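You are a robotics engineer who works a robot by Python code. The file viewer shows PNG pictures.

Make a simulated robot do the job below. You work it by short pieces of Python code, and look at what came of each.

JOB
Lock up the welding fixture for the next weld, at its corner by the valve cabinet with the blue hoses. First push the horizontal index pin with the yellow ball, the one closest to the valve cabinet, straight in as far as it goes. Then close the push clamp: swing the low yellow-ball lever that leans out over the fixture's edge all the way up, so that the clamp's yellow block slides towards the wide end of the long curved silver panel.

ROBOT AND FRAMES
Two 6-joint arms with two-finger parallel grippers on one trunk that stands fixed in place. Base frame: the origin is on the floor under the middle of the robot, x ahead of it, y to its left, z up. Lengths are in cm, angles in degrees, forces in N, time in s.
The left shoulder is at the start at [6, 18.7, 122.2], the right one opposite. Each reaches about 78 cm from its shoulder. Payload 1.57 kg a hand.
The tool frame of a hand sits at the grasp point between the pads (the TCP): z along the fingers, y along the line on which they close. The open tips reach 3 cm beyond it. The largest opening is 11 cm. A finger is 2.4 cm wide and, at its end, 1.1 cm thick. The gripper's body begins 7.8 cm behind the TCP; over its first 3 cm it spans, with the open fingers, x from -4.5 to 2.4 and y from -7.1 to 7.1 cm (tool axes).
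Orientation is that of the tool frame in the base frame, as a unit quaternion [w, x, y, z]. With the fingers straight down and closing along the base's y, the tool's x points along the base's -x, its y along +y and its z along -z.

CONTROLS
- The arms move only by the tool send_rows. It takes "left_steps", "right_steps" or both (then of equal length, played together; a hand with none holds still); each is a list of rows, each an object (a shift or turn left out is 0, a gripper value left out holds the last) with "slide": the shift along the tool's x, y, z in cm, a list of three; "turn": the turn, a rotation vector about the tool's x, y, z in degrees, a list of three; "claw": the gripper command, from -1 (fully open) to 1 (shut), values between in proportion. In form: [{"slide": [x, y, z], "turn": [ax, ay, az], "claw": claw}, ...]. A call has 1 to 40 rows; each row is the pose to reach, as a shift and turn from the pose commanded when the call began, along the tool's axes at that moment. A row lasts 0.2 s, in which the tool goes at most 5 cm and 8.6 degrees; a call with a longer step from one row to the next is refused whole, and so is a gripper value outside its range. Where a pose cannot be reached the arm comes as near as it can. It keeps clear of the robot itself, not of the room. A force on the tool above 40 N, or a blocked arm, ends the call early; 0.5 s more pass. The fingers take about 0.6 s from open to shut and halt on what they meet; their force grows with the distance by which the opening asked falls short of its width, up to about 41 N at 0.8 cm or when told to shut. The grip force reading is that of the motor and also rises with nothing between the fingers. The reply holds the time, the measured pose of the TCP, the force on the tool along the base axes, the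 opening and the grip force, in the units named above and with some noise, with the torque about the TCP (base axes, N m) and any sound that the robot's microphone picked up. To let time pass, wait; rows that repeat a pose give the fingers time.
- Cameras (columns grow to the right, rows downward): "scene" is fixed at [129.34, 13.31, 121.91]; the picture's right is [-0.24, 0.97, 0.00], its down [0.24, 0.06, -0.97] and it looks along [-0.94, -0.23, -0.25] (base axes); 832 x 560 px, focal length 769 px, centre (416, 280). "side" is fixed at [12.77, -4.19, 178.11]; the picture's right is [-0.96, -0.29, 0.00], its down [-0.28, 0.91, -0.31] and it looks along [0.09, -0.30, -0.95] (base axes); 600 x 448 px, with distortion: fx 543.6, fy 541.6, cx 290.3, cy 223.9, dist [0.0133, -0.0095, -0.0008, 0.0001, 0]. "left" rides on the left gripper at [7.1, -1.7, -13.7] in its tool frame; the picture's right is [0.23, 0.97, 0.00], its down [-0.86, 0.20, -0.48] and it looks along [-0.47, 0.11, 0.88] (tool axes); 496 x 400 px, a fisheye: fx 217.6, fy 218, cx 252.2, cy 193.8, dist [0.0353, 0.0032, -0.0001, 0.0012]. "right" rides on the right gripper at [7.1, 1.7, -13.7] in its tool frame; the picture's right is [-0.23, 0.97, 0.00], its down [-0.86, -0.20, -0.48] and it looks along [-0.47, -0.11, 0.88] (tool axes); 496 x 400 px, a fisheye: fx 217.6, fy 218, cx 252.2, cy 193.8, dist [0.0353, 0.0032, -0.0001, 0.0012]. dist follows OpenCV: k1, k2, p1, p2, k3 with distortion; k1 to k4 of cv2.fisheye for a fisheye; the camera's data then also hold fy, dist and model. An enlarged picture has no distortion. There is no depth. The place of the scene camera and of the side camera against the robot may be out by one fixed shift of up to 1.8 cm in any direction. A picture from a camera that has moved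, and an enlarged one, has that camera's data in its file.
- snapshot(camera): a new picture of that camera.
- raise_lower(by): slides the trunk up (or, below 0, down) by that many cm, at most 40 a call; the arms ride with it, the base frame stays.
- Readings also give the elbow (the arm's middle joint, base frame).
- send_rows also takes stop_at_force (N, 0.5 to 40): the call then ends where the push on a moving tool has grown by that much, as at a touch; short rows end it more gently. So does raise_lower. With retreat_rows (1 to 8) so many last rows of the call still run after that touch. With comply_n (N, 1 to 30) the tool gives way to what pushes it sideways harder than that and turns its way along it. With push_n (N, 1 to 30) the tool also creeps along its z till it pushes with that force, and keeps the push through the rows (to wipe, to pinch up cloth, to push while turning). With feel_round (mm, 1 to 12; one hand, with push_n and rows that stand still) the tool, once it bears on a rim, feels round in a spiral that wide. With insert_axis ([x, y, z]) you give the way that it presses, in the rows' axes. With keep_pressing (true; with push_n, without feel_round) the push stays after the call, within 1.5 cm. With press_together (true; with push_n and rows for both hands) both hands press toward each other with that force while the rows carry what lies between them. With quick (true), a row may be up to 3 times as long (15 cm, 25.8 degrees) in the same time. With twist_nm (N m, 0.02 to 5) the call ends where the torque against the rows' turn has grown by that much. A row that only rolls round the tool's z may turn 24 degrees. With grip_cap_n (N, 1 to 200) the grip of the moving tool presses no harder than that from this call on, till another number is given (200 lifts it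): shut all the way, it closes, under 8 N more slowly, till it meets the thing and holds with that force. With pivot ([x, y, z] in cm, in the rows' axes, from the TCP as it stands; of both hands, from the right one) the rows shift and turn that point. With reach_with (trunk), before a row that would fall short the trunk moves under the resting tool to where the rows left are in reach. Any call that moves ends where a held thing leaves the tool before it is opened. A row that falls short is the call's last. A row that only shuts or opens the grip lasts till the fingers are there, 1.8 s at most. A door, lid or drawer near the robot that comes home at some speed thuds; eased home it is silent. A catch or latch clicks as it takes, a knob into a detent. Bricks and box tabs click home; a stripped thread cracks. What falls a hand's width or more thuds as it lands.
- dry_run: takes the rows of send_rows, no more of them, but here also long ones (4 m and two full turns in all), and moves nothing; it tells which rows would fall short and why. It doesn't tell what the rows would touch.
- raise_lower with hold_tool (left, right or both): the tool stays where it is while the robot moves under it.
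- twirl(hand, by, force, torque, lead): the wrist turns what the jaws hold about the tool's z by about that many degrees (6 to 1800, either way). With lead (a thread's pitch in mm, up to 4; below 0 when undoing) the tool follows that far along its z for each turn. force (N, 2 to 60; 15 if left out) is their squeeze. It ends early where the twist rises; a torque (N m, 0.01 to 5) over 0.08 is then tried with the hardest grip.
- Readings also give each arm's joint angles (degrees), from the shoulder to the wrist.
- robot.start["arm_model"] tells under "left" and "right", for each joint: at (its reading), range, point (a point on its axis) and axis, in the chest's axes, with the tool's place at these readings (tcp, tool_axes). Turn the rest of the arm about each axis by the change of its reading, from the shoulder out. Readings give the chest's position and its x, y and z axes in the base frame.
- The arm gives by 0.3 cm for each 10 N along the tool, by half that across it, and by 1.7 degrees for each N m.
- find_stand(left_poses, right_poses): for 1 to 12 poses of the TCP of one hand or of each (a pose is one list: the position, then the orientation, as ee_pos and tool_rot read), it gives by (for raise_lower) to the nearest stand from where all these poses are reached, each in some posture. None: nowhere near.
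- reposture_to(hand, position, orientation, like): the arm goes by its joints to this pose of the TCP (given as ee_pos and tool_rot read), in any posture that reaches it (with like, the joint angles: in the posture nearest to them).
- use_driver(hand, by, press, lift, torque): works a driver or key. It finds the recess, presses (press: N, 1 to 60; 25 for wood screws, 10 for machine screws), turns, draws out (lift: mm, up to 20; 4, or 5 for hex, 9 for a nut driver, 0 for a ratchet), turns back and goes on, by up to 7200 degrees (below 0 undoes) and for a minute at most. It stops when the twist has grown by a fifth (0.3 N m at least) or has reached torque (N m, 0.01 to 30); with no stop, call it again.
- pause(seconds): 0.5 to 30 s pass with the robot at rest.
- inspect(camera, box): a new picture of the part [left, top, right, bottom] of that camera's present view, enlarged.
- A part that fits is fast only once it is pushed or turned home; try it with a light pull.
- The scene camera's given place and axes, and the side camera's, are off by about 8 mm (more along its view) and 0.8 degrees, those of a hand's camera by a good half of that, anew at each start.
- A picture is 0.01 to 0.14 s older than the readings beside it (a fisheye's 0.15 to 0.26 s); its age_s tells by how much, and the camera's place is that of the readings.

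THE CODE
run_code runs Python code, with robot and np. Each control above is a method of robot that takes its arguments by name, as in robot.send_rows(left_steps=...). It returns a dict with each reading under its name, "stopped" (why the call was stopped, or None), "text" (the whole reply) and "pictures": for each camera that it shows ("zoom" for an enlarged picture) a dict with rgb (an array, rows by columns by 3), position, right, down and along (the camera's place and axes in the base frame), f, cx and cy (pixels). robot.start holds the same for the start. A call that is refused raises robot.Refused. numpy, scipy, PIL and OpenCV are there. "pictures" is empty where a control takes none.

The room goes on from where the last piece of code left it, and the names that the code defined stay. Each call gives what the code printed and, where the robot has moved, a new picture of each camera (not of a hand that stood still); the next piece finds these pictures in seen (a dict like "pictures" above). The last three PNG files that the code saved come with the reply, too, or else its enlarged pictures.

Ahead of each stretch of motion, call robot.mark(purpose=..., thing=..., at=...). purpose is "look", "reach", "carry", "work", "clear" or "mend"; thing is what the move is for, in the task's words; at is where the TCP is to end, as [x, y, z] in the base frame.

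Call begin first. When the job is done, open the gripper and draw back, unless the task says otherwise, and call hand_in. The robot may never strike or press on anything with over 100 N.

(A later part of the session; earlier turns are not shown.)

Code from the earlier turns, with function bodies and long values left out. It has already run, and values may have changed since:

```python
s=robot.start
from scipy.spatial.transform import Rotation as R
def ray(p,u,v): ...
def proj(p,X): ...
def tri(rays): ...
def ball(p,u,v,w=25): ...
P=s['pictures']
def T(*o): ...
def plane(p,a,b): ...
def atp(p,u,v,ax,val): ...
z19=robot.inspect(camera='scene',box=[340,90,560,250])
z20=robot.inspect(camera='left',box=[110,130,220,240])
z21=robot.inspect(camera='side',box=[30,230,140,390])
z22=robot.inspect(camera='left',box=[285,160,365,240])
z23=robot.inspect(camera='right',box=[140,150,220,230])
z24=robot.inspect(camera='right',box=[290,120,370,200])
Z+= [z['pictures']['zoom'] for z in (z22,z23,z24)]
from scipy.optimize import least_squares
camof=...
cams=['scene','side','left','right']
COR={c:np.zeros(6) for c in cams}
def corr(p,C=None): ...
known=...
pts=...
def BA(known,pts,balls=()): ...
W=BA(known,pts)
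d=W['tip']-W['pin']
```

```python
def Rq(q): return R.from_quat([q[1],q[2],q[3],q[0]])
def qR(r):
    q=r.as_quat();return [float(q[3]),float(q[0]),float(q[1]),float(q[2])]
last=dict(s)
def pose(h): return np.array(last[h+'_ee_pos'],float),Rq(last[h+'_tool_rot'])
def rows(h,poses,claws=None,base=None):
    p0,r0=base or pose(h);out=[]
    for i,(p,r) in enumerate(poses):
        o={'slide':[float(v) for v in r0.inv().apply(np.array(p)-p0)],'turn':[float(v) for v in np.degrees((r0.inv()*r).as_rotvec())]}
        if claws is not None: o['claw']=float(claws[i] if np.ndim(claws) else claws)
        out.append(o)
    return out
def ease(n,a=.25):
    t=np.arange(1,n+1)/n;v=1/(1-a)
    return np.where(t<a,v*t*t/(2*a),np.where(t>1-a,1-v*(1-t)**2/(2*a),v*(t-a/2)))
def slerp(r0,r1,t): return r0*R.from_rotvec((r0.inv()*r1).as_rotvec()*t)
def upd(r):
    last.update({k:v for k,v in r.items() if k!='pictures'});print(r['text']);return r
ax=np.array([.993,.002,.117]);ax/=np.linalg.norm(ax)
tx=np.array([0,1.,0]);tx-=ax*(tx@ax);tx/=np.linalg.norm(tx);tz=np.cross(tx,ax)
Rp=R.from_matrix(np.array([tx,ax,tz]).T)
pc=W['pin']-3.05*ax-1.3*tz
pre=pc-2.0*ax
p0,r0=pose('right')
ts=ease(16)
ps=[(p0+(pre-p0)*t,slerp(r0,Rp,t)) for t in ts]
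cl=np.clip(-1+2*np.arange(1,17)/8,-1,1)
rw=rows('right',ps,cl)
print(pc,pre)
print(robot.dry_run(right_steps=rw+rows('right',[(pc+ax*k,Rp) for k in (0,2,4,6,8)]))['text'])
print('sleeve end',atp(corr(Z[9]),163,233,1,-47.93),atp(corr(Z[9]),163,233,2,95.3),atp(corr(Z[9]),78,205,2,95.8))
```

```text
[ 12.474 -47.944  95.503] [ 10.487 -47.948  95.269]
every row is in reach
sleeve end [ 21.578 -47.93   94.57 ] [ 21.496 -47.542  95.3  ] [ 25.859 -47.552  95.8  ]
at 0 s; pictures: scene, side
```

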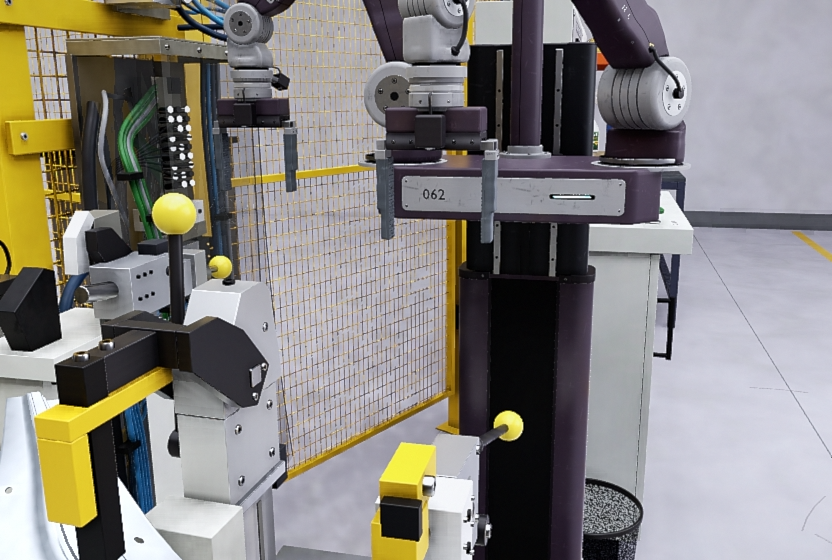

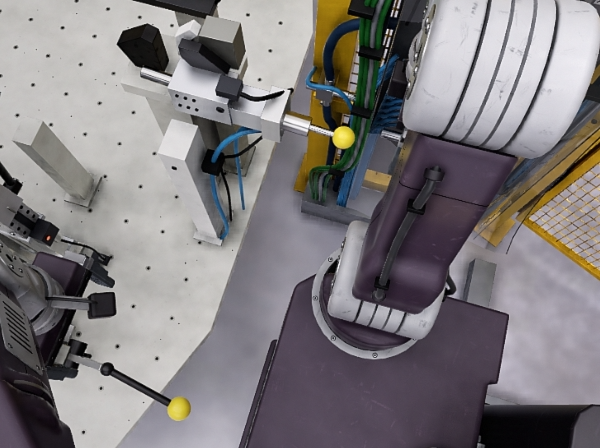

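```python
robot.mark(purpose='reach',thing='horizontal index pin with the yellow ball',at=[float(v) for v in pre])
r=upd(robot.send_rows(right_steps=rw))
```

```text
time_s: 4.2
left_ee_pos: [40.26, -5.93, 108.31]
left_tool_rot: [0.001, 0.001, 1.0, 0.0]
left_force: [-0.3, 0.8, -0.1]
left_moment: [-0.02, 0.01, -0.03]
left_opening: 11.0
left_gripper_force: 0.1
left_joint angles: [-35.7, 35.2, 0.0, 87.9, 0.0, 56.8, 35.6]
left_elbow: [21.64, 7.5, 143.71]
right_ee_pos: [10.4, -47.86, 95.3]
right_tool_rot: [0.041, 0.704, 0.708, 0.04]
right_force: [0.0, -0.2, 0.1]
right_moment: [-0.02, -0.03, -0.01]
right_opening: 0.0
right_gripper_force: 31.5
right_joint angles: [86.7, 36.5, 0.0, 129.5, 25.9, 15.0, -22.0]
right_elbow: [7.11, -38.29, 143.05]
right joints allow a turn about the tool's z of: [190.0, -150.0]
trunk travel left (down, up): [-75.0, 24.0]
chest position: [0.08, -0.2, 122.1]
chest axes: [[1.0, 0.0, -0.0003], [0.0, 1.0, 0.0017], [0.0003, -0.0017, 1.0]]
at 4 s; pictures: scene, right, side
```

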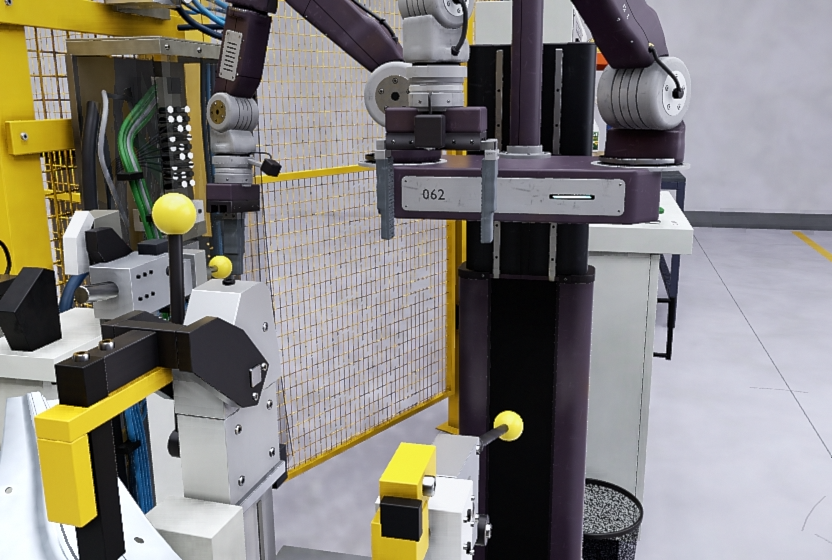

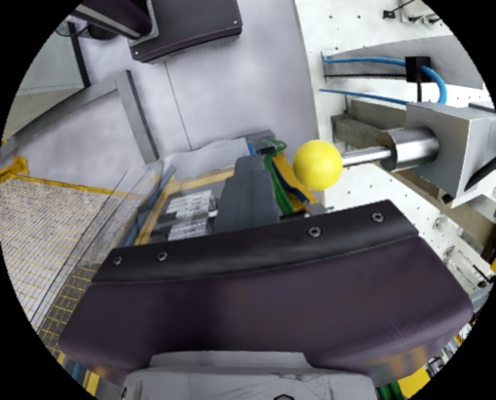

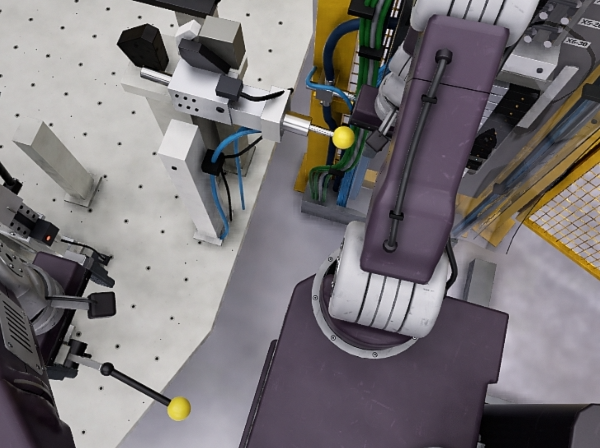

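```python
def zoom(c,box):
    p=robot.inspect(camera=c,box=box)['pictures']['zoom'];p['cam']=c;Z.append(p);print('zoom',len(Z)-1,c);return len(Z)-1
a=zoom('right',[210,60,450,260]);b=zoom('scene',[160,200,290,295])
print(proj(corr(Z[a]),W['pin']))
u,v=proj(corr(Z[a]),W['pin']);bb=ball(Z[a],int(u),int(v),60);print(bb)
p,r_=pose('right')
print(r_.inv().apply(W['pin']-p))
print(proj(corr(Z[b]),p+r_.apply([1.2,1.5,-3])),proj(corr(Z[b]),p+r_.apply([-1.2,1.5,-3])))
```

```text
zoom 25 right
zoom 26 scene
[158.881 285.023]
(148.18585205078125, 292.3042907714844, 52.41950225830078, array([  98,  254,  103,   91, 5398], dtype=int32))
[-0.106  5.136  1.328]
[490.974 238.109] [414.337 234.871]
at 4 s; pictures: 032_zoom.png, 033_zoom.png
```

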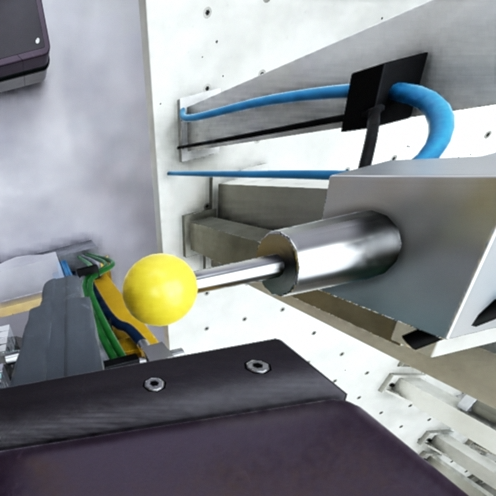

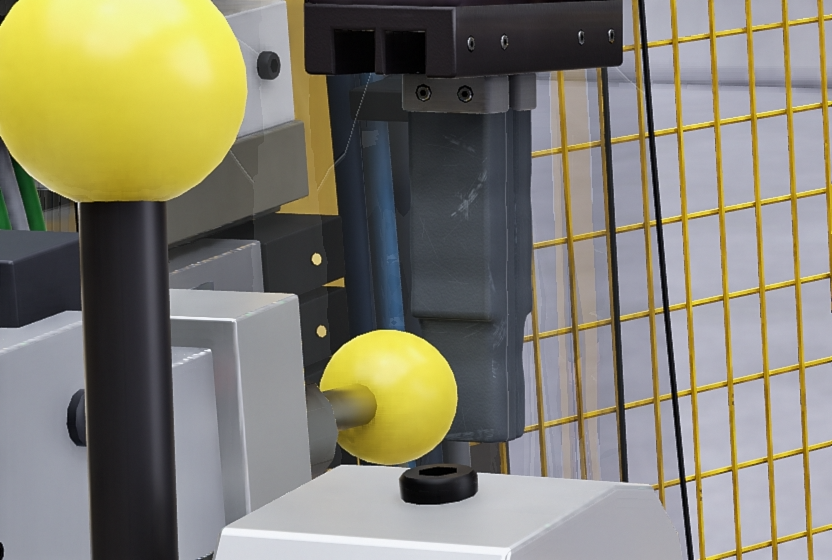

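```python
ds=[.3,.8,1.3,1.7,2.0,2.3,2.6,3.0,3.4,3.8,4.2,4.6,4.95,5.25,5.5,5.7]+list(5.7+.15*np.arange(1,13))
ps=[(pre+ax*d,Rp) for d in ds]
robot.mark(purpose='work',thing='horizontal index pin with the yellow ball',at=[float(v) for v in pc+ax*4.1])
r=upd(robot.send_rows(right_steps=rows('right',ps),stop_at_force=24))
print((pose('right')[0]-pc)@ax)
a=zoom('right',[200,90,400,240]);b=zoom('scene',[40,200,260,345])
```

```text
time_s: 9.2
left_ee_pos: [39.86, -6.08, 108.52]
left_tool_rot: [0.002, 0.0, 1.0, 0.0]
left_force: [-0.1, 0.4, 0.8]
left_moment: [-0.03, 0.0, -0.03]
left_opening: 11.0
left_gripper_force: 0.0
left_joint angles: [-35.6, 35.2, 0.0, 88.0, 0.0, 56.7, 35.5]
left_elbow: [21.92, 7.31, 143.69]
right_ee_pos: [15.93, -47.97, 95.83]
right_tool_rot: [0.037, 0.709, 0.703, 0.039]
right_force: [-14.1, -2.9, -1.4]
right_moment: [-0.01, 0.17, -0.02]
right_opening: 0.0
right_gripper_force: 31.9
right_joint angles: [75.4, 36.2, 0.0, 127.3, 21.6, 16.0, -5.8]
right_elbow: [10.93, -37.55, 143.39]
right joints allow a turn about the tool's z of: [180.0, -160.0]
trunk travel left (down, up): [-75.0, 24.0]
chest position: [-0.24, -0.23, 122.23]
chest axes: [[1.0, 0.0002, 0.0025], [-0.0002, 1.0, 0.0023], [-0.0025, -0.0023, 1.0]]
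heard: click
stopped in row 22 (right hand): the force on the tool changed by as much as was asked; the commanded pose now lies on the row's line, as far along as the tool got
3.470877375310949
zoom 27 right
zoom 28 scene
at 9 s; pictures: scene, right, side, 035_zoom.png, 036_zoom.png
```

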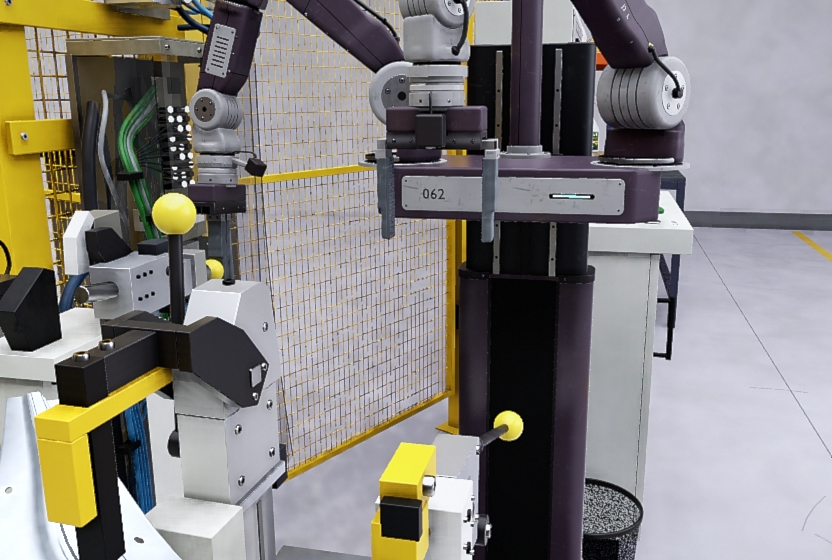

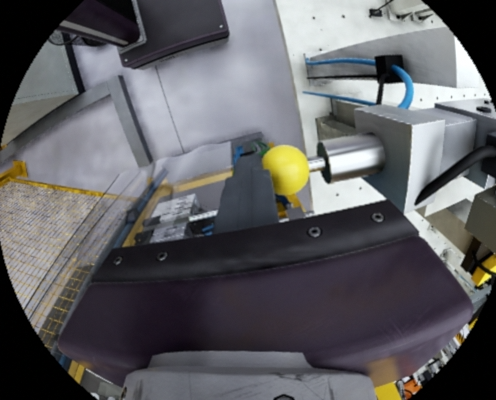

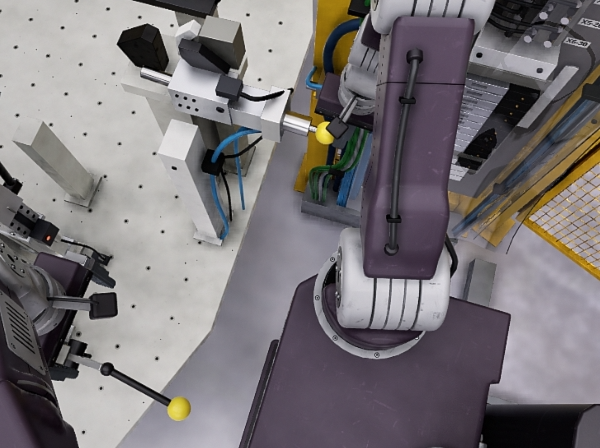

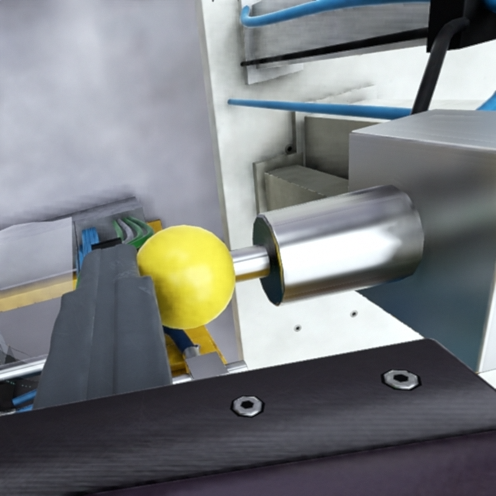

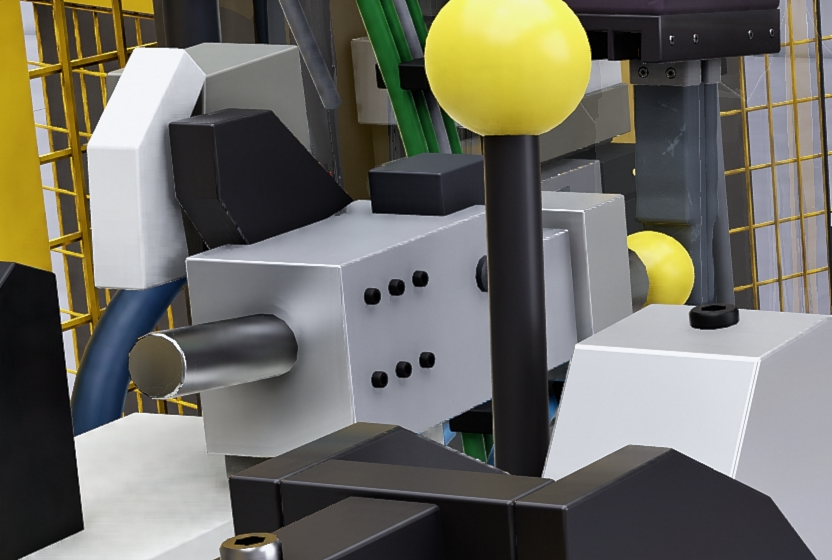

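```python
def along_axis(p,u,v):
    o,d=ray(corr(p),u,v);X,e=tri([(o,d),(W['pin'],ax)]);return (X-W['pin'])@ax,e[0]
print('before',along_axis(Z[25],160,289),'sleeve',along_axis(Z[25],278,264))
print('after',along_axis(Z[27],185,277),'sleeve',along_axis(Z[27],268,260))
c=zoom('side',[270,90,370,170])
print(proj(corr(Z[c]),W['pin']+3*ax))
```

```text
before (np.float64(0.019958140146010817), 0.10749356972579643) sleeve (np.float64(5.9404202309073275), 0.087293799130658)
after (np.float64(2.9689372361398347), 0.1101828016024974) sleeve (np.float64(5.883801552515988), 0.12352182217516294)
zoom 29 side
[337.921 231.307]
at 9 s; pictures: 038_zoom.png
```

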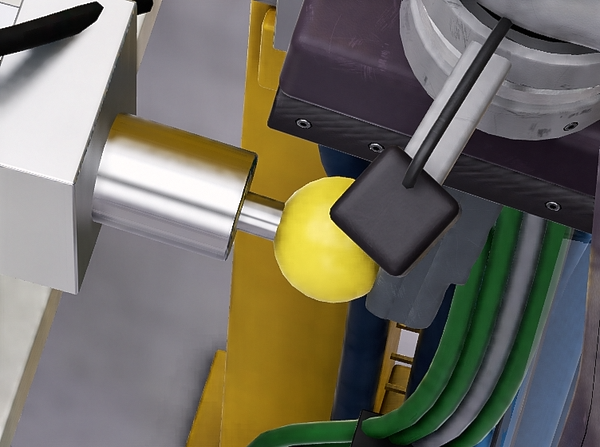

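```python
p,r_=pose('right')
robot.mark(purpose='work',thing='horizontal index pin with the yellow ball',at=[float(v) for v in p+ax*.5])
r=upd(robot.send_rows(right_steps=[{'slide':[0,.17*k,0]} for k in range(1,9)],stop_at_force=16))
a=zoom('right',[200,90,400,240]);c=zoom('side',[270,90,370,170])
```

```text
time_s: 11.1
left_ee_pos: [39.81, -6.06, 108.54]
left_tool_rot: [0.002, 0.0, 1.0, 0.0]
left_force: [-0.7, 0.5, -0.1]
left_moment: [0.0, 0.01, -0.02]
left_opening: 11.0
left_gripper_force: 0.1
left_joint angles: [-35.6, 35.3, 0.0, 87.9, 0.0, 56.8, 35.5]
left_elbow: [21.54, 7.41, 143.67]
right_ee_pos: [16.0, -47.78, 95.93]
right_tool_rot: [0.035, 0.707, 0.705, 0.037]
right_force: [-17.4, -0.7, -1.5]
right_moment: [0.01, 0.27, -0.02]
right_opening: 0.0
right_gripper_force: 31.6
right_joint angles: [74.9, 36.3, 0.0, 127.0, 20.2, 16.2, -4.1]
right_elbow: [11.14, -37.41, 143.35]
right joints allow a turn about the tool's z of: [180.0, -160.0]
trunk travel left (down, up): [-75.0, 24.0]
chest position: [-0.3, -0.16, 122.19]
chest axes: [[1.0, 0.0003, 0.0033], [-0.0003, 1.0, 0.0021], [-0.0033, -0.0021, 1.0]]
stopped in row 7 (right hand): the force on the tool changed by as much as was asked; the commanded pose now lies on the row's line, as far along as the tool got
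zoom 30 right
zoom 31 side
at 11 s; pictures: scene, side, 040_zoom.png, 041_zoom.png
```

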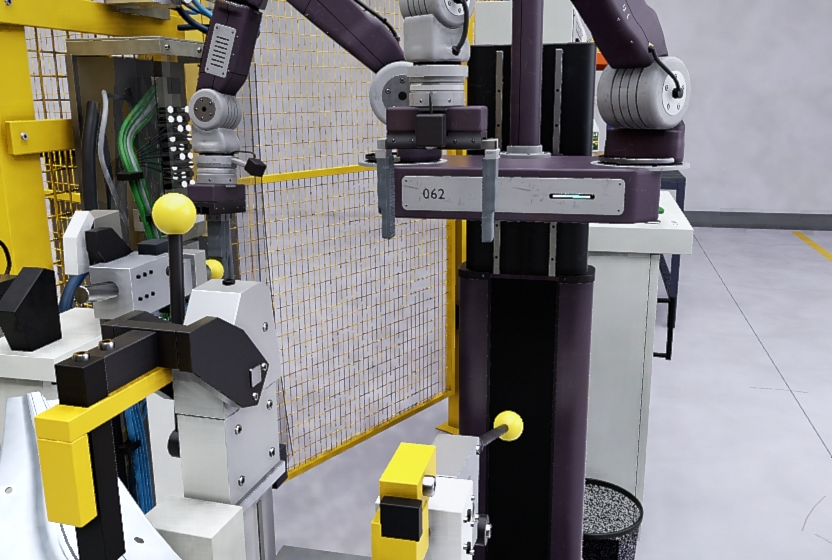

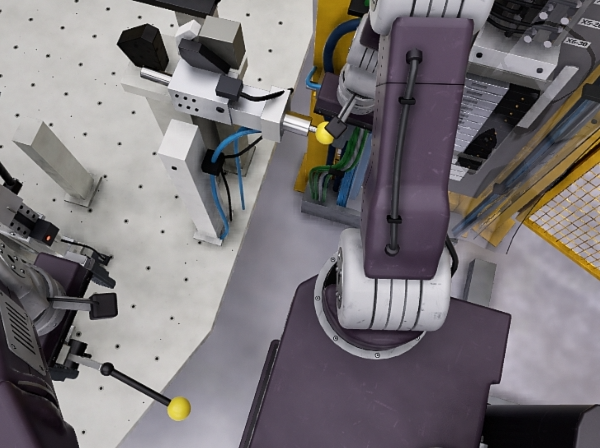

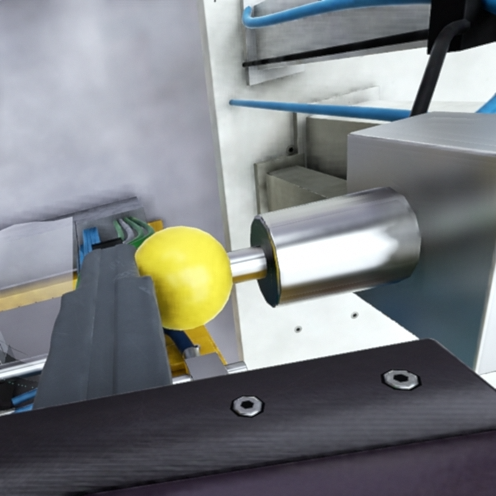

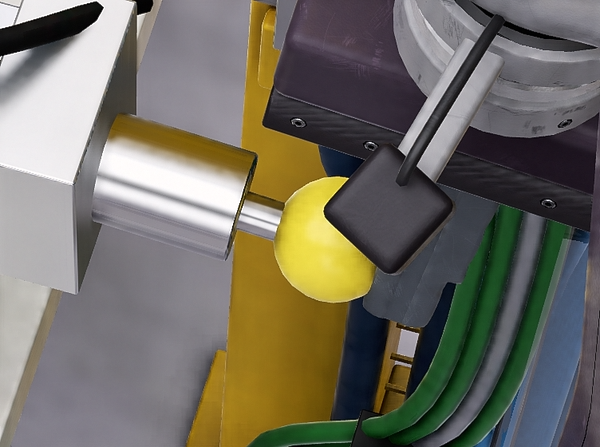

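```python
def bez(P_,t):
    P_=[np.array(q,float) for q in P_]
    while len(P_)>1: P_=[a*(1-t)+b*t for a,b in zip(P_[:-1],P_[1:])]
    return P_[0]
p,r_=pose('right');base=(p+ax*.4,Rp)
end=np.array([8.,-45,108])
ts=ease(9)
ps=[(bez([base[0],base[0]-ax*7,end],t),Rp) for t in ts]
cl=[1,1,1,1,1,.5,0,-.5,-1]
print(np.array([q[0] for q in ps]))
robot.mark(purpose='clear',thing='horizontal index pin with the yellow ball',at=[float(v) for v in end])
r=upd(robot.send_rows(right_steps=rows('right',ps,cl,base)))
c=zoom('side',[270,90,370,170])
```

```text
[[ 15.945 -47.777  95.938]
 [ 14.662 -47.734  95.998]
 [ 12.96  -47.57   96.576]
 [ 11.474 -47.282  97.757]
 [ 10.23  -46.87   99.539]
 [  9.228 -46.335 101.92 ]
 [  8.476 -45.687 104.855]
 [  8.101 -45.181 107.169]
 [  8.    -45.    108.   ]]
time_s: 13.4
left_ee_pos: [40.26, -6.12, 108.29]
left_tool_rot: [0.001, 0.001, 1.0, 0.0]
left_force: [0.9, -0.7, 0.3]
left_moment: [-0.03, 0.02, 0.01]
left_opening: 11.0
left_gripper_force: 0.0
left_joint angles: [-35.7, 35.3, 0.0, 87.7, 0.0, 56.9, 35.7]
left_elbow: [21.47, 7.41, 143.5]
right_ee_pos: [8.23, -45.09, 108.05]
right_tool_rot: [0.042, 0.708, 0.703, 0.042]
right_force: [-0.1, 0.3, 0.2]
right_moment: [0.04, 0.04, 0.0]
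right_opening: 11.01
right_gripper_force: 0.0
right_joint angles: [91.8, 9.3, 0.0, 132.3, 11.1, 38.9, -10.0]
right_elbow: [5.69, -26.68, 149.97]
right joints allow a turn about the tool's z of: [180.0, -160.0]
trunk travel left (down, up): [-75.0, 24.0]
chest position: [-0.02, -0.22, 122.23]
chest axes: [[1.0, 0.0, -0.0002], [0.0, 1.0, 0.0015], [0.0002, -0.0015, 1.0]]
zoom 32 side
at 13 s; pictures: scene, right, left, side, 044_zoom.png
```

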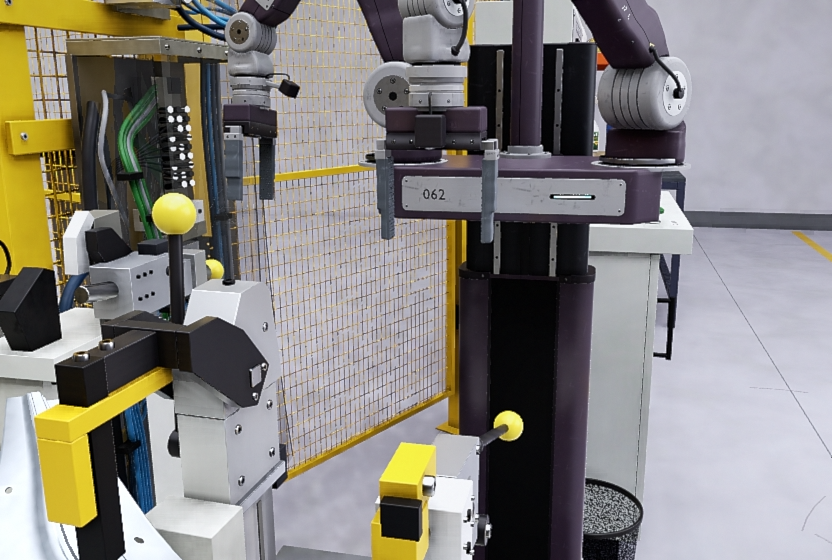

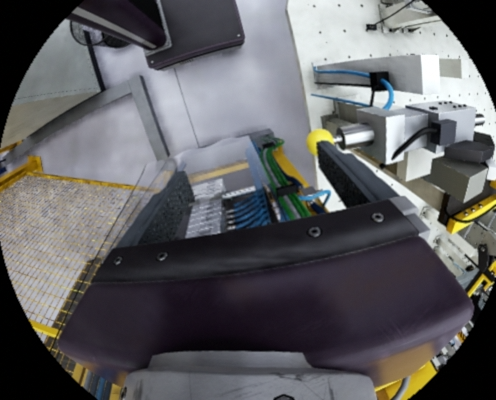

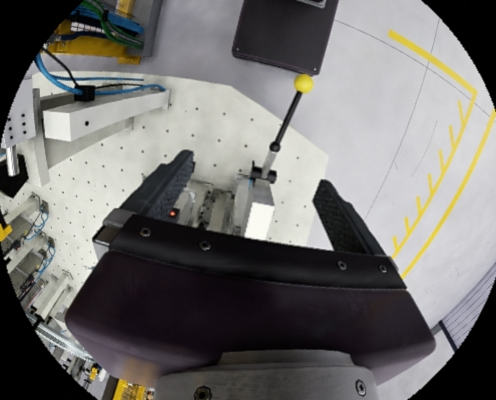

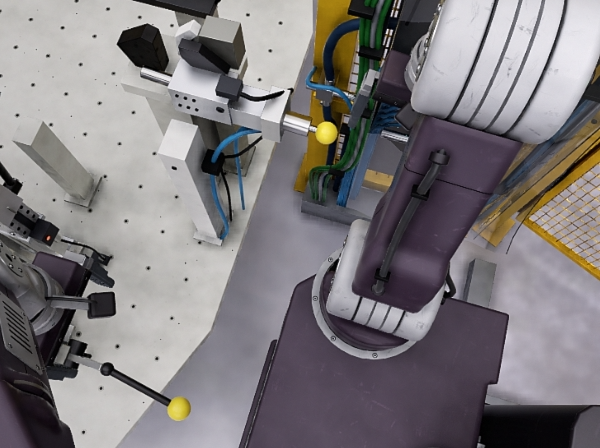

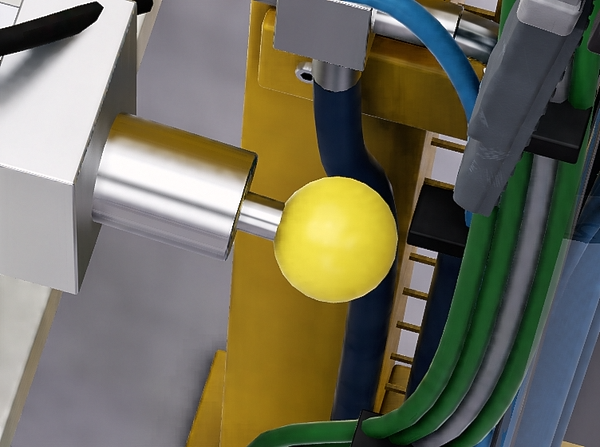

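```python
Rd=Rq([0,0,1,0])
def Rt(t): return R.from_rotvec([0,-np.radians(t),0])*Rd   # t>0: fingers lean forward
print(Rt(20).apply([0,0,1]))
H=np.array([W['hub'][0],W['lb'][1],W['hub'][2]]);B=W['lb'].copy()
def arc(a): return H+R.from_rotvec([0,np.radians(a),0]).apply(B-H)
print([arc(a) for a in (0,30,56,70,85)])
for t0,t1 in [(0,-20),(10,-20),(15,-25),(20,-30),(25,-35),(30,-40)]:
    ps=[(B-Rt(t0).apply([0,0,8]),Rt(t0)),(B,Rt(t0))]+[(arc(a),Rt(t0+(t1-t0)*min(a/60,1))) for a in range(10,91,10)]
    print(t0,t1,robot.dry_run(left_steps=rows('left',ps))['text'])
```

```text
[ 0.342  0.    -0.94 ]
[array([30.105,  1.989, 77.688]), array([34.473,  1.989, 88.411]), array([42.201,  1.989, 94.857]), array([47.329,  1.989, 96.707]), array([53.143,  1.989, 97.25 ])]
0 -20 left hand would fall short: row 3, 4, 5, 6, 7, 8, 9, 10, 11 (row 3: the arm can't take that pose from this posture; short by 1.7 cm and 2.0 degrees; no clear posture reaches the last pose from here; it does with the tool turned by [0.0, -30.0, 0.0] degrees about the base axes; with reach_with the robot looks for a place from which the rows are in reach)
10 -20 left hand would fall short: row 1, 2, 3, 5, 6, 7, 8, 9, 10, 11 (row 1: the arm can't take that pose from this posture; short by 6.3 cm and 3.0 degrees; no clear posture reaches the last pose from here; it does with the tool turned by [0.0, -30.0, 0.0] degrees about the base axes; with reach_with the robot looks for a place from which the rows are in reach)
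15 -25 left hand would fall short: row 1, 2, 3, 4, 5, 6, 7, 8, 9, 10, 11 (row 1: joint 6 at its end (1 is at the shoulder); short by 5.8 cm and 3.0 degrees; no clear posture reaches the last pose from here; it does with the tool turned by [0.0, -30.0, 0.0] degrees about the base axes; with reach_with the robot looks for a place from which the rows are in reach)
20 -30 left hand would fall short: row 1, 2, 3, 5, 6, 7, 8, 9, 10, 11 (row 1: joint 6 at its end (1 is at the shoulder); short by 7.6 cm and 5.0 degrees; no clear posture reaches the last pose from here; with reach_with the robot looks for a place from which the rows are in reach)
25 -35 left hand would fall short: row 1, 2, 3, 4, 5, 6, 7, 8, 9, 10, 11 (row 1: joint 6 at its end (1 is at the shoulder); short by 9.1 cm and 8.0 degrees; no clear posture reaches the last pose from here; with reach_with the robot looks for a place from which the rows are in reach)
30 -40 left hand would fall short: row 1, 2, 3, 4, 5, 6, 7, 8, 9, 10, 11 (row 1: joint 6 at its end (1 is at the shoulder); short by 10.4 cm and 11.0 degrees; no clear posture reaches the last pose from here; with reach_with the robot looks for a place from which the rows are in reach)
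at 13 s; pictures: scene, side
```

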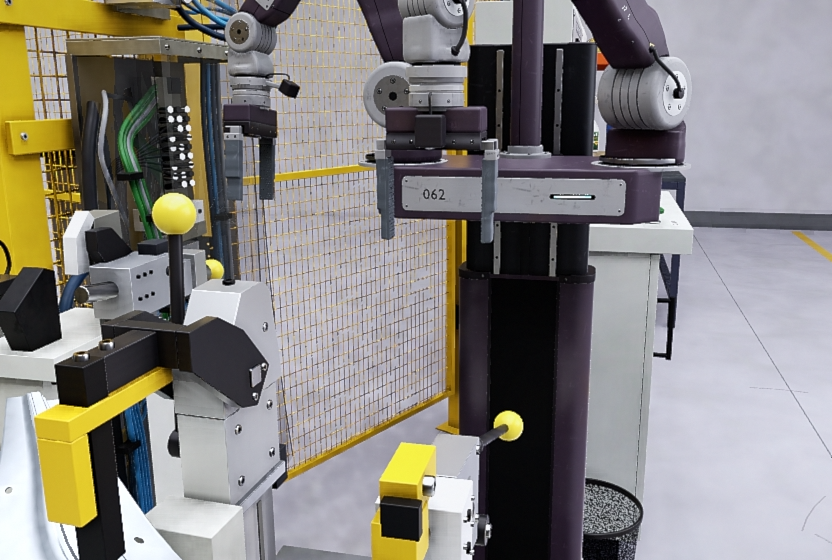

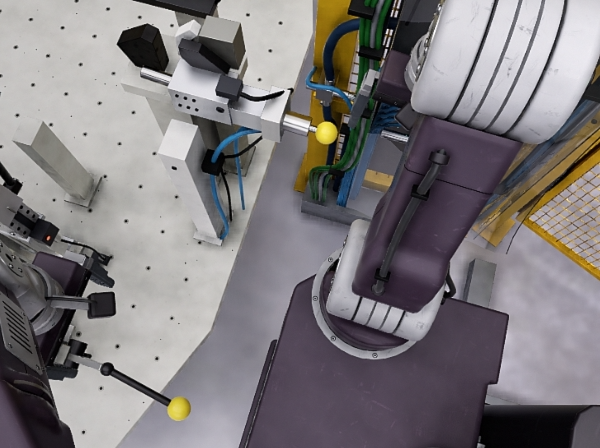

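```python
AM=s['arm_model']
def fk(h,q,dz=0):
    m=AM[h];p=np.array(m['tcp'],float);Rm=R.from_matrix(np.array(m['tool_axes']).T)
    for j in range(6,-1,-1):
        a=np.array(m['axis'][j],float)
        if not a.any(): continue
        r=R.from_rotvec(a/np.linalg.norm(a)*np.radians(q[j]-m['at'][j]));o=np.array(m['point'][j])
        p=o+r.apply(p-o);Rm=r*Rm
    C=R.from_matrix(np.array(s['chest axes']).T)
    return np.array(s['chest position'])+[0,0,dz]+C.apply(p),C*Rm
def ik(h,p,r,q0,dz=0):
    idx=[0,1,3,4,5,6]
    def f(x):
        q=np.zeros(7);q[idx]=x;a,b=fk(h,q,dz)
        return np.concatenate([a-p,np.degrees((b*r.inv()).as_rotvec())*.5,.002*(x-np.array(q0)[idx])])
    o=least_squares(f,np.array(q0,float)[idx]);q=np.zeros(7);q[idx]=o.x;return q,np.linalg.norm(o.fun[:6])
print(fk('right',last['right_joint angles'])[0],last['right_ee_pos'])
np.set_printoptions(precision=1,suppress=True,linewidth=150)
def trace(ps,dz=0,h='left',show=True):
    q=np.array(last[h+'_joint angles']);out=[]
    for p,r in ps:
        q,e=ik(h,p,r,q,dz);out.append(q)
        if show: print(p,q,round(e,2))
    return np.array(out)
p0,r0=pose('left')
for dz in (0,-10,-20):
    print('dz',dz)
    ps=[(p0+(B-p0)*t,Rd) for t in (.25,.5,.75,1)]+[(arc(a),Rd) for a in range(15,91,15)]
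    trace(ps,dz)
ps=[(p0+(B-p0)*t,Rd) for t in np.linspace(.1,1,10)]+[(arc(a),Rd) for a in range(5,91,5)]
print(robot.dry_run(left_steps=rows('left',ps))['text'])
```

```text
[  8.139 -44.962 108.046] [8.23, -45.09, 108.05]
dz 0
[ 37.7  -4.1 100.6] [-35.8  38.9   0.  101.8   0.   39.3  35.8] 0.0
[35.2 -2.1 93. ] [-35.5  46.8   0.  110.7   0.   22.4  35.5] 0.0
[32.6 -0.  85.3] [-35.2  58.6   0.  114.3   0.1   7.1  35.2] 0.0
[30.1  2.  77.7] [-34.8  72.9   0.  112.3  -0.1  -5.2  34.9] 0.0
[31.6  2.  83.3] [-33.2  61.8   0.  117.2   0.3   1.   33. ] 0.0
[34.5  2.  88.4] [-30.5  52.9   0.  115.8   0.   11.3  30.5] 0.0
[38.6  2.  92.6] [-27.2  48.4   0.  108.3   0.   23.3  27.2] 0.0
[43.6  2.  95.5] [-24.   49.1   0.   95.3   0.   35.6  24. ] 0.0
[49.2  2.  97.1] [-21.2  55.3   0.   76.6   0.   48.1  21.2] 0.0
[55.1  2.  97.1] [-18.8  68.5   0.   47.7   0.   63.8  18.9] 0.0
dz -10
[ 37.7  -4.1 100.6] [-35.8  27.6   0.   95.6   0.   56.8  35.8] 0.0
[35.2 -2.1 93. ] [-35.5  31.    0.  110.6   0.   38.4  35.5] 0.0
[32.6 -0.  85.3] [-35.2  39.5   0.  120.3   0.   20.2  35.2] 0.0
[30.1  2.  77.7] [-34.8  52.4   0.  124.6   0.1   3.   34.7] 0.0
[31.6  2.  83.3] [-33.2  41.5   0.  125.    0.   13.5  33.2] 0.0
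[34.5  2.  88.4] [-30.5  34.5   0.  119.4   0.   26.2  30.5] 0.0
[38.6  2.  92.6] [-27.2  32.7   0.  108.5   0.   38.8  27.2] 0.0
[43.6  2.  95.5] [-24.   36.3   0.   93.1   0.   50.6  24. ] 0.0
[49.2  2.  97.1] [-21.2  44.9   0.   72.7   0.   62.4  21.2] 0.0
[55.1  2.  97.1] [-18.8  60.7   0.   41.1   0.   78.3  18.9] 0.0
dz -20
[ 37.7  -4.1 100.6] [-35.8  22.    0.   81.    0.   76.9  35.8] 0.0
[35.2 -2.1 93. ] [-35.5  19.7   0.  102.6   0.   57.7  35.5] 0.0
[32.6 -0.  85.3] [-35.2  22.9   0.  118.3   0.   38.8  35.2] 0.0
[30.1  2.  77.7] [-34.8  31.9   0.  129.    0.   19.1  34.8] 0.0
[31.6  2.  83.3] [-33.2  23.1   0.  124.6   0.   32.3  33.3] 0.0
[34.5  2.  88.4] [-30.5  19.6   0.  114.9   0.   45.5  30.5] 0.0
[38.6  2.  92.6] [-27.2  21.5   0.  100.9   0.   57.6  27.3] 0.0
[43.6  2.  95.5] [-24.   28.3   0.   82.7   0.   69.   24. ] 0.0
[49.2  2.  97.1] [-21.2  40.2   0.   58.4   0.   81.4  21.2] 0.0
[55.1  2.  97.1] [-18.8  62.7   0.   14.4   0.  101.8  18.9] 0.92
every row is in reach
at 13 s; pictures: scene, side
```

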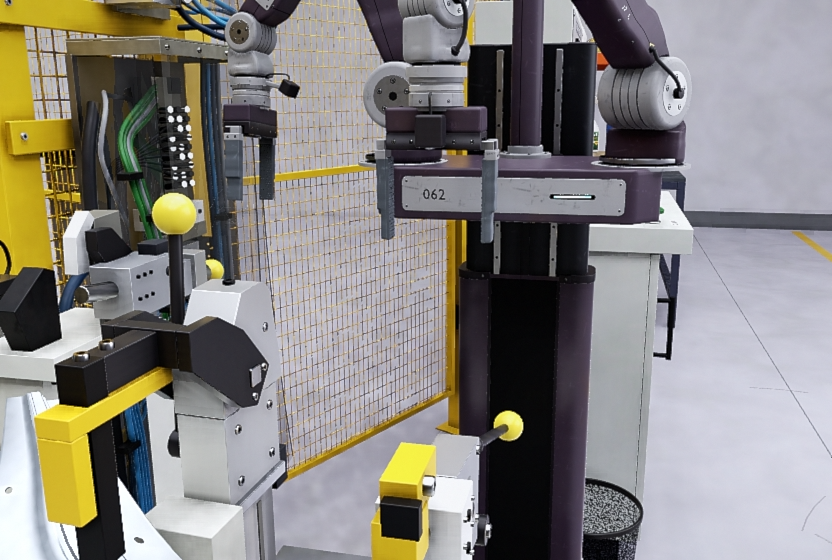

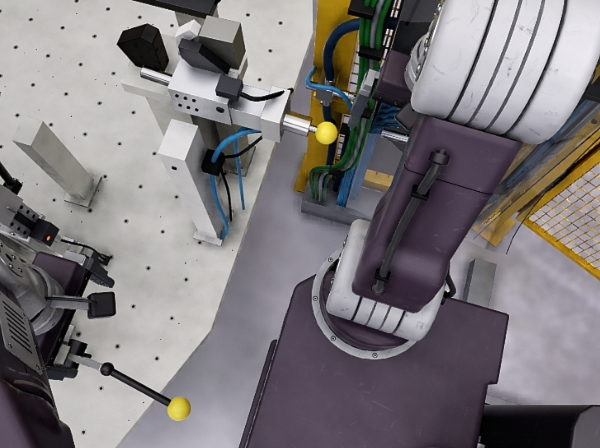

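```python
for t in (-10,-15,-20):
    print('tilt',t)
    ps=[(p0+(B-p0)*k,slerp(r0,Rt(t),min(1,k*1.33))) for k in (.25,.5,.75,1)]+[(arc(a),Rt(t)) for a in range(10,81,10)]
    trace(ps)
    ps=[(p0+(B-p0)*k,slerp(r0,Rt(t),min(1,k*1.33))) for k in np.linspace(.1,1,10)]+[(arc(a),Rt(t)) for a in range(5,81,5)]
    print(robot.dry_run(left_steps=rows('left',ps))['text'])
```

```text
tilt -10
[ 37.7  -4.1 100.6] [-34.6  40.6   0.   98.3   2.7  43.8  32.6] 0.0
[35.2 -2.1 93. ] [-33.1  49.6   0.  103.9   6.8  32.2  27.1] 0.0
[32.6 -0.  85.3] [-31.3  61.5   0.  104.3  13.2  23.2  18.8] 0.0
[30.1  2.  77.7] [-30.6  74.4   0.  103.   24.6  12.3   6.1] 0.0
[30.9  2.  81.5] [-29.9  67.3   0.  106.7  19.   15.5  11.2] 0.0
[32.4  2.  85.1] [-28.7  61.1   0.  107.5  13.7  20.7  15.5] 0.0
[34.5  2.  88.4] [-27.1  56.4   0.  105.3   9.9  27.5  18. ] 0.0
[37.1  2.  91.3] [-25.4  53.7   0.  100.2   7.4  35.3  19. ] 0.0
[40.2  2.  93.7] [-23.6  53.4   0.   92.3   5.8  43.6  19.1] 0.0
[43.6  2.  95.5] [-21.8  55.5   0.   81.5   4.7  52.4  18.7] 0.0
[47.3  2.  96.7] [-20.2  60.5   0.   67.    3.9  62.   18.1] 0.0
[51.2  2.  97.2] [-18.7  69.8   0.   45.3   3.3  74.3  17.6] 0.0
every row is in reach
tilt -15
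[ 37.7  -4.1 100.6] [-34.1  41.6   0.   96.4   3.8  46.1  31.3] 0.0
[35.2 -2.1 93. ] [-32.   51.2   0.  100.3   8.7  37.3  24.6] 0.0
[32.6 -0.  85.3] [-29.7  63.8   0.   98.7  14.2  31.4  16.7] 0.0
[30.1  2.  77.7] [-28.9  76.1   0.   97.5  20.6  20.9   8.7] 0.0
[30.9  2.  81.5] [-28.2  69.1   0.  101.2  17.6  23.9  11.3] 0.0
[32.4  2.  85.1] [-27.1  63.2   0.  101.9  14.1  29.   14. ] 0.0
[34.5  2.  88.4] [-25.7  58.9   0.   99.5  11.1  35.7  15.9] 0.0
[37.1  2.  91.3] [-24.1  56.7   0.   94.    8.9  43.4  17. ] 0.0
[40.2  2.  93.7] [-22.5  56.8   0.   85.5   7.3  51.9  17.3] 0.0
[43.6  2.  95.5] [-20.9  59.6   0.   73.5   6.1  61.1  17.3] 0.0
[47.3  2.  96.7] [-19.4  65.8   0.   56.6   5.2  71.9  17.2] 0.0
[51.2  2.  97.2] [-18.   83.2   0.   17.7   4.6  93.4  17.7] 0.02
every row is in reach
tilt -20
[ 37.7  -4.1 100.6] [-33.5  42.6   0.   94.5   4.9  48.5  30.1] 0.0
[35.2 -2.1 93. ] [-30.9  53.1   0.   96.4  10.1  42.3  22.7] 0.0
[32.6 -0.  85.3] [-28.3  66.5   0.   92.6  14.7  39.6  15.4] 0.0
[30.1  2.  77.7] [-27.3  78.3   0.   91.3  18.6  29.6   9.6] 0.0
[30.9  2.  81.5] [-26.8  71.5   0.   95.2  16.7  32.4  11.1] 0.0
[32.4  2.  85.1] [-25.8  65.9   0.   95.8  14.2  37.3  13. ] 0.0
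[34.5  2.  88.4] [-24.5  61.9   0.   93.2  11.8  43.8  14.6] 0.0
[37.1  2.  91.3] [-23.   60.    0.   87.4   9.9  51.5  15.6] 0.0
[40.2  2.  93.7] [-21.5  60.7   0.   78.1   8.3  60.2  16.2] 0.0
[43.6  2.  95.5] [-20.   64.3   0.   64.6   7.2  70.1  16.5] 0.0
[47.3  2.  96.7] [-18.6  72.7   0.   43.1   6.3  83.3  16.9] 0.0
[51.2  2.  97.2] [-17.3  85.2   0.   14.3   6.   97.7  17.4] 1.51
left hand would fall short: row 26 (row 26: the arm is stretched; short by 2.0 cm and 0.0 degrees; no clear posture reaches the last pose from here; it does with the tool turned by [0.0, -15.0, 0.0] degrees about the base axes; with reach_with the robot looks for a place from which the rows are in reach)
at 13 s; pictures: scene, side
```

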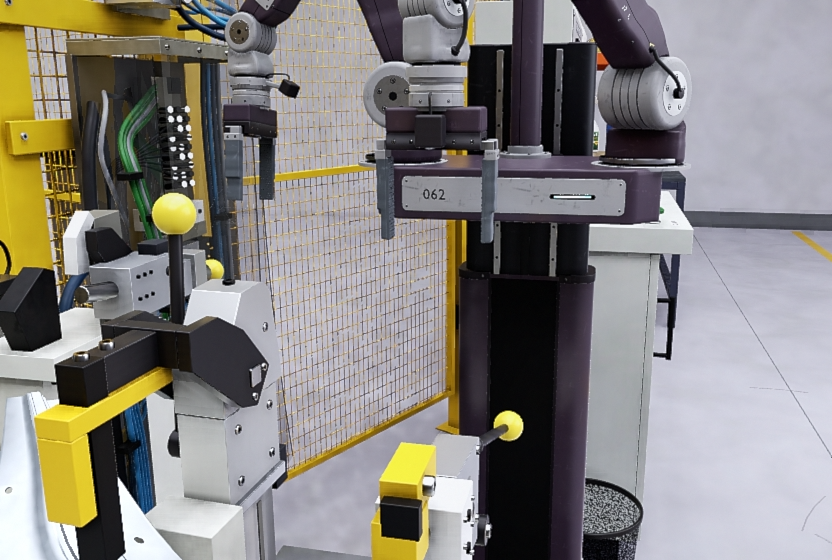

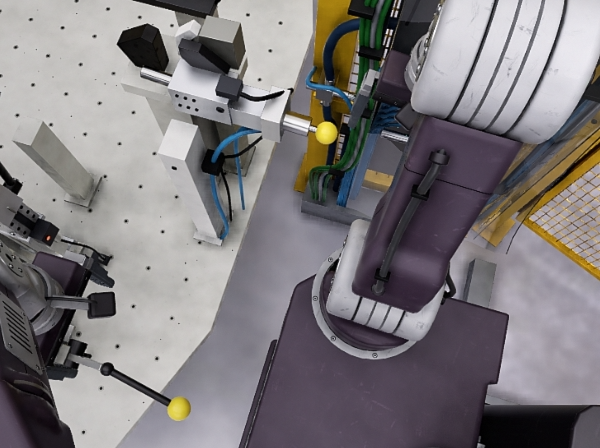

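```python
np.set_printoptions(precision=2,suppress=True,linewidth=150)
Rg=Rt(-14);zg=Rg.apply([0,0,1])
preL=B-zg*6
p0,r0=pose('left')
ts=ease(12)
ps=[(bez([p0,preL-zg*7,preL],t),slerp(r0,Rg,t)) for t in ts]
cl=-1+.5*ts
robot.mark(purpose='reach',thing='low yellow-ball lever of the push clamp',at=[float(v) for v in preL])
r=upd(robot.send_rows(left_steps=rows('left',ps,cl)))
a=zoom('left',[160,100,360,260]);b=zoom('scene',[350,320,590,560])
for n in ('lb','sb','hub'): print(n,proj(corr(Z[a]),W[n]),proj(corr(Z[b]),W[n]))
```

```text
time_s: 16.8
left_ee_pos: [31.54, 2.27, 83.56]
left_tool_rot: [-0.122, -0.002, 0.993, -0.002]
left_force: [-0.2, -0.9, -0.2]
left_moment: [0.0, -0.01, 0.01]
left_opening: 8.28
left_gripper_force: 0.0
left_joint angles: [-27.6, 65.1, 0.0, 103.8, 16.2, 24.3, 12.3]
left_elbow: [30.11, 5.95, 131.13]
right_ee_pos: [8.26, -45.07, 108.04]
right_tool_rot: [0.042, 0.708, 0.703, 0.042]
right_force: [-0.4, -0.6, 0.2]
right_moment: [-0.01, -0.02, 0.03]
right_opening: 11.01
right_gripper_force: 0.1
right_joint angles: [91.7, 9.4, 0.0, 132.3, 11.1, 38.9, -10.0]
right_elbow: [5.69, -26.68, 149.97]
left joints allow a turn about the tool's z of: [180.0, -160.0]
trunk travel left (down, up): [-75.0, 24.0]
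chest position: [0.0, -0.19, 122.23]
chest axes: [[1.0, 0.0, -0.0003], [0.0, 1.0, 0.0013], [0.0003, -0.0013, 1.0]]
zoom 33 left
zoom 34 scene
lb [231.66 218.94] [506.24 247.08]
sb [109.2  512.52] [424.75 293.87]
hub [157.62 570.92] [462.1  491.18]
at 17 s; pictures: scene, left, side, 060_zoom.png, 061_zoom.png
```

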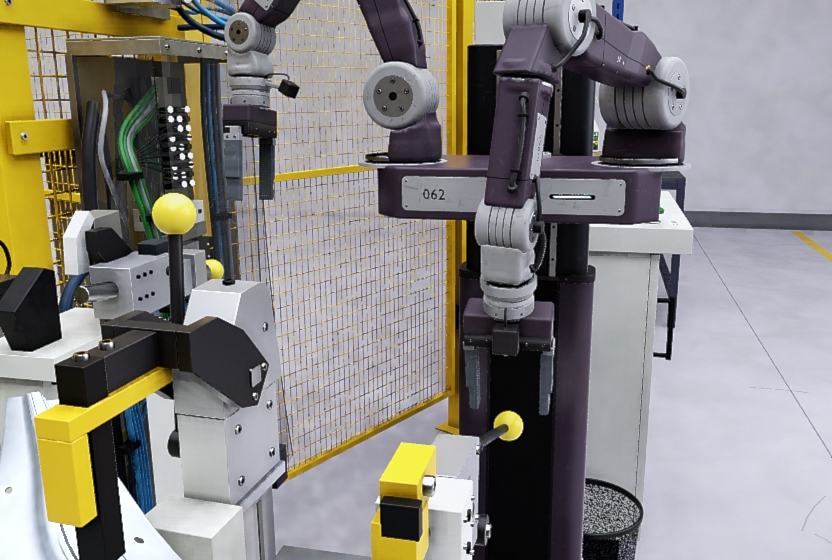

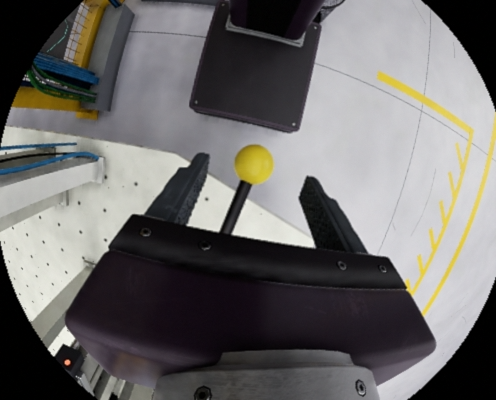

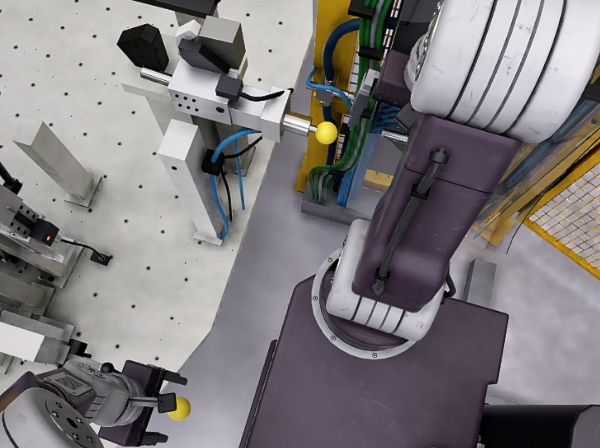

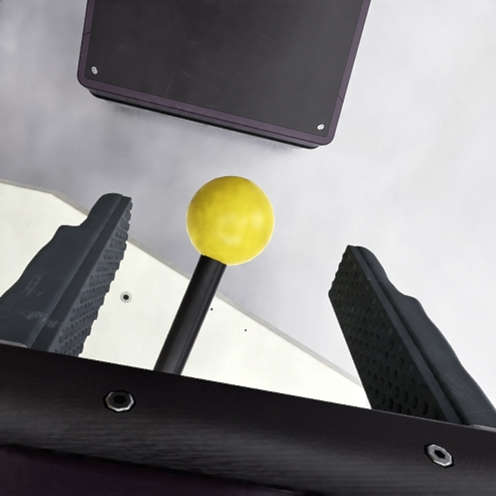

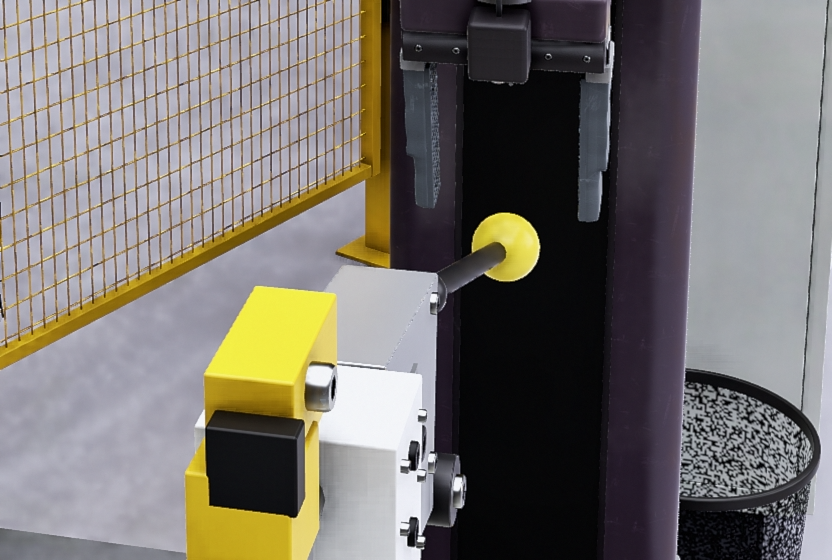

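```python
c=zoom('side',[0,285,140,390])
for n in ('sb','hub','h1','h2'): print(n,proj(corr(Z[c]),W[n]))
q=corr(Z[7])
print('top face edges',atp(q,197,328,2,86.5),atp(q,160,478,2,86.5),atp(q,291,345,2,86.5),atp(q,249,492,2,86.5))
q=corr(Z[8])
print('bar',atp(q,412,264,2,81.2),atp(q,238,203,2,76.2),'hub end',atp(q,248,103,2,74.9),atp(q,341,131,2,74.9))
print('stop block',tri([ray(corr(Z[8]),249,148),ray(corr(Z[7]),210,223)]),tri([ray(corr(Z[8]),207,248),ray(corr(Z[7]),270,233)]))
```

```text
zoom 35 side
sb [456.29 358.18]
hub [279.45 383.52]
h1 [146.69 326.1 ]
h2 [192.48 216.  ]
top face edges [53.54 -2.86 86.5 ] [62.04 -2.69 86.5 ] [53.47  1.36 86.5 ] [61.93  1.67 86.5 ]
bar [44.68 -0.63 81.2 ] [52.51 -0.61 76.2 ] hub end [54.04 -3.64 74.9 ] [50.72 -3.69 74.9 ]
stop block (array([52.27, -2.37, 77.86]), [0.050611836612312285, 0.050611836612298816]) (array([52.61,  0.94, 76.89]), [0.0036336222772812518, 0.0036336222772741645])
at 17 s; pictures: 063_zoom.png
```

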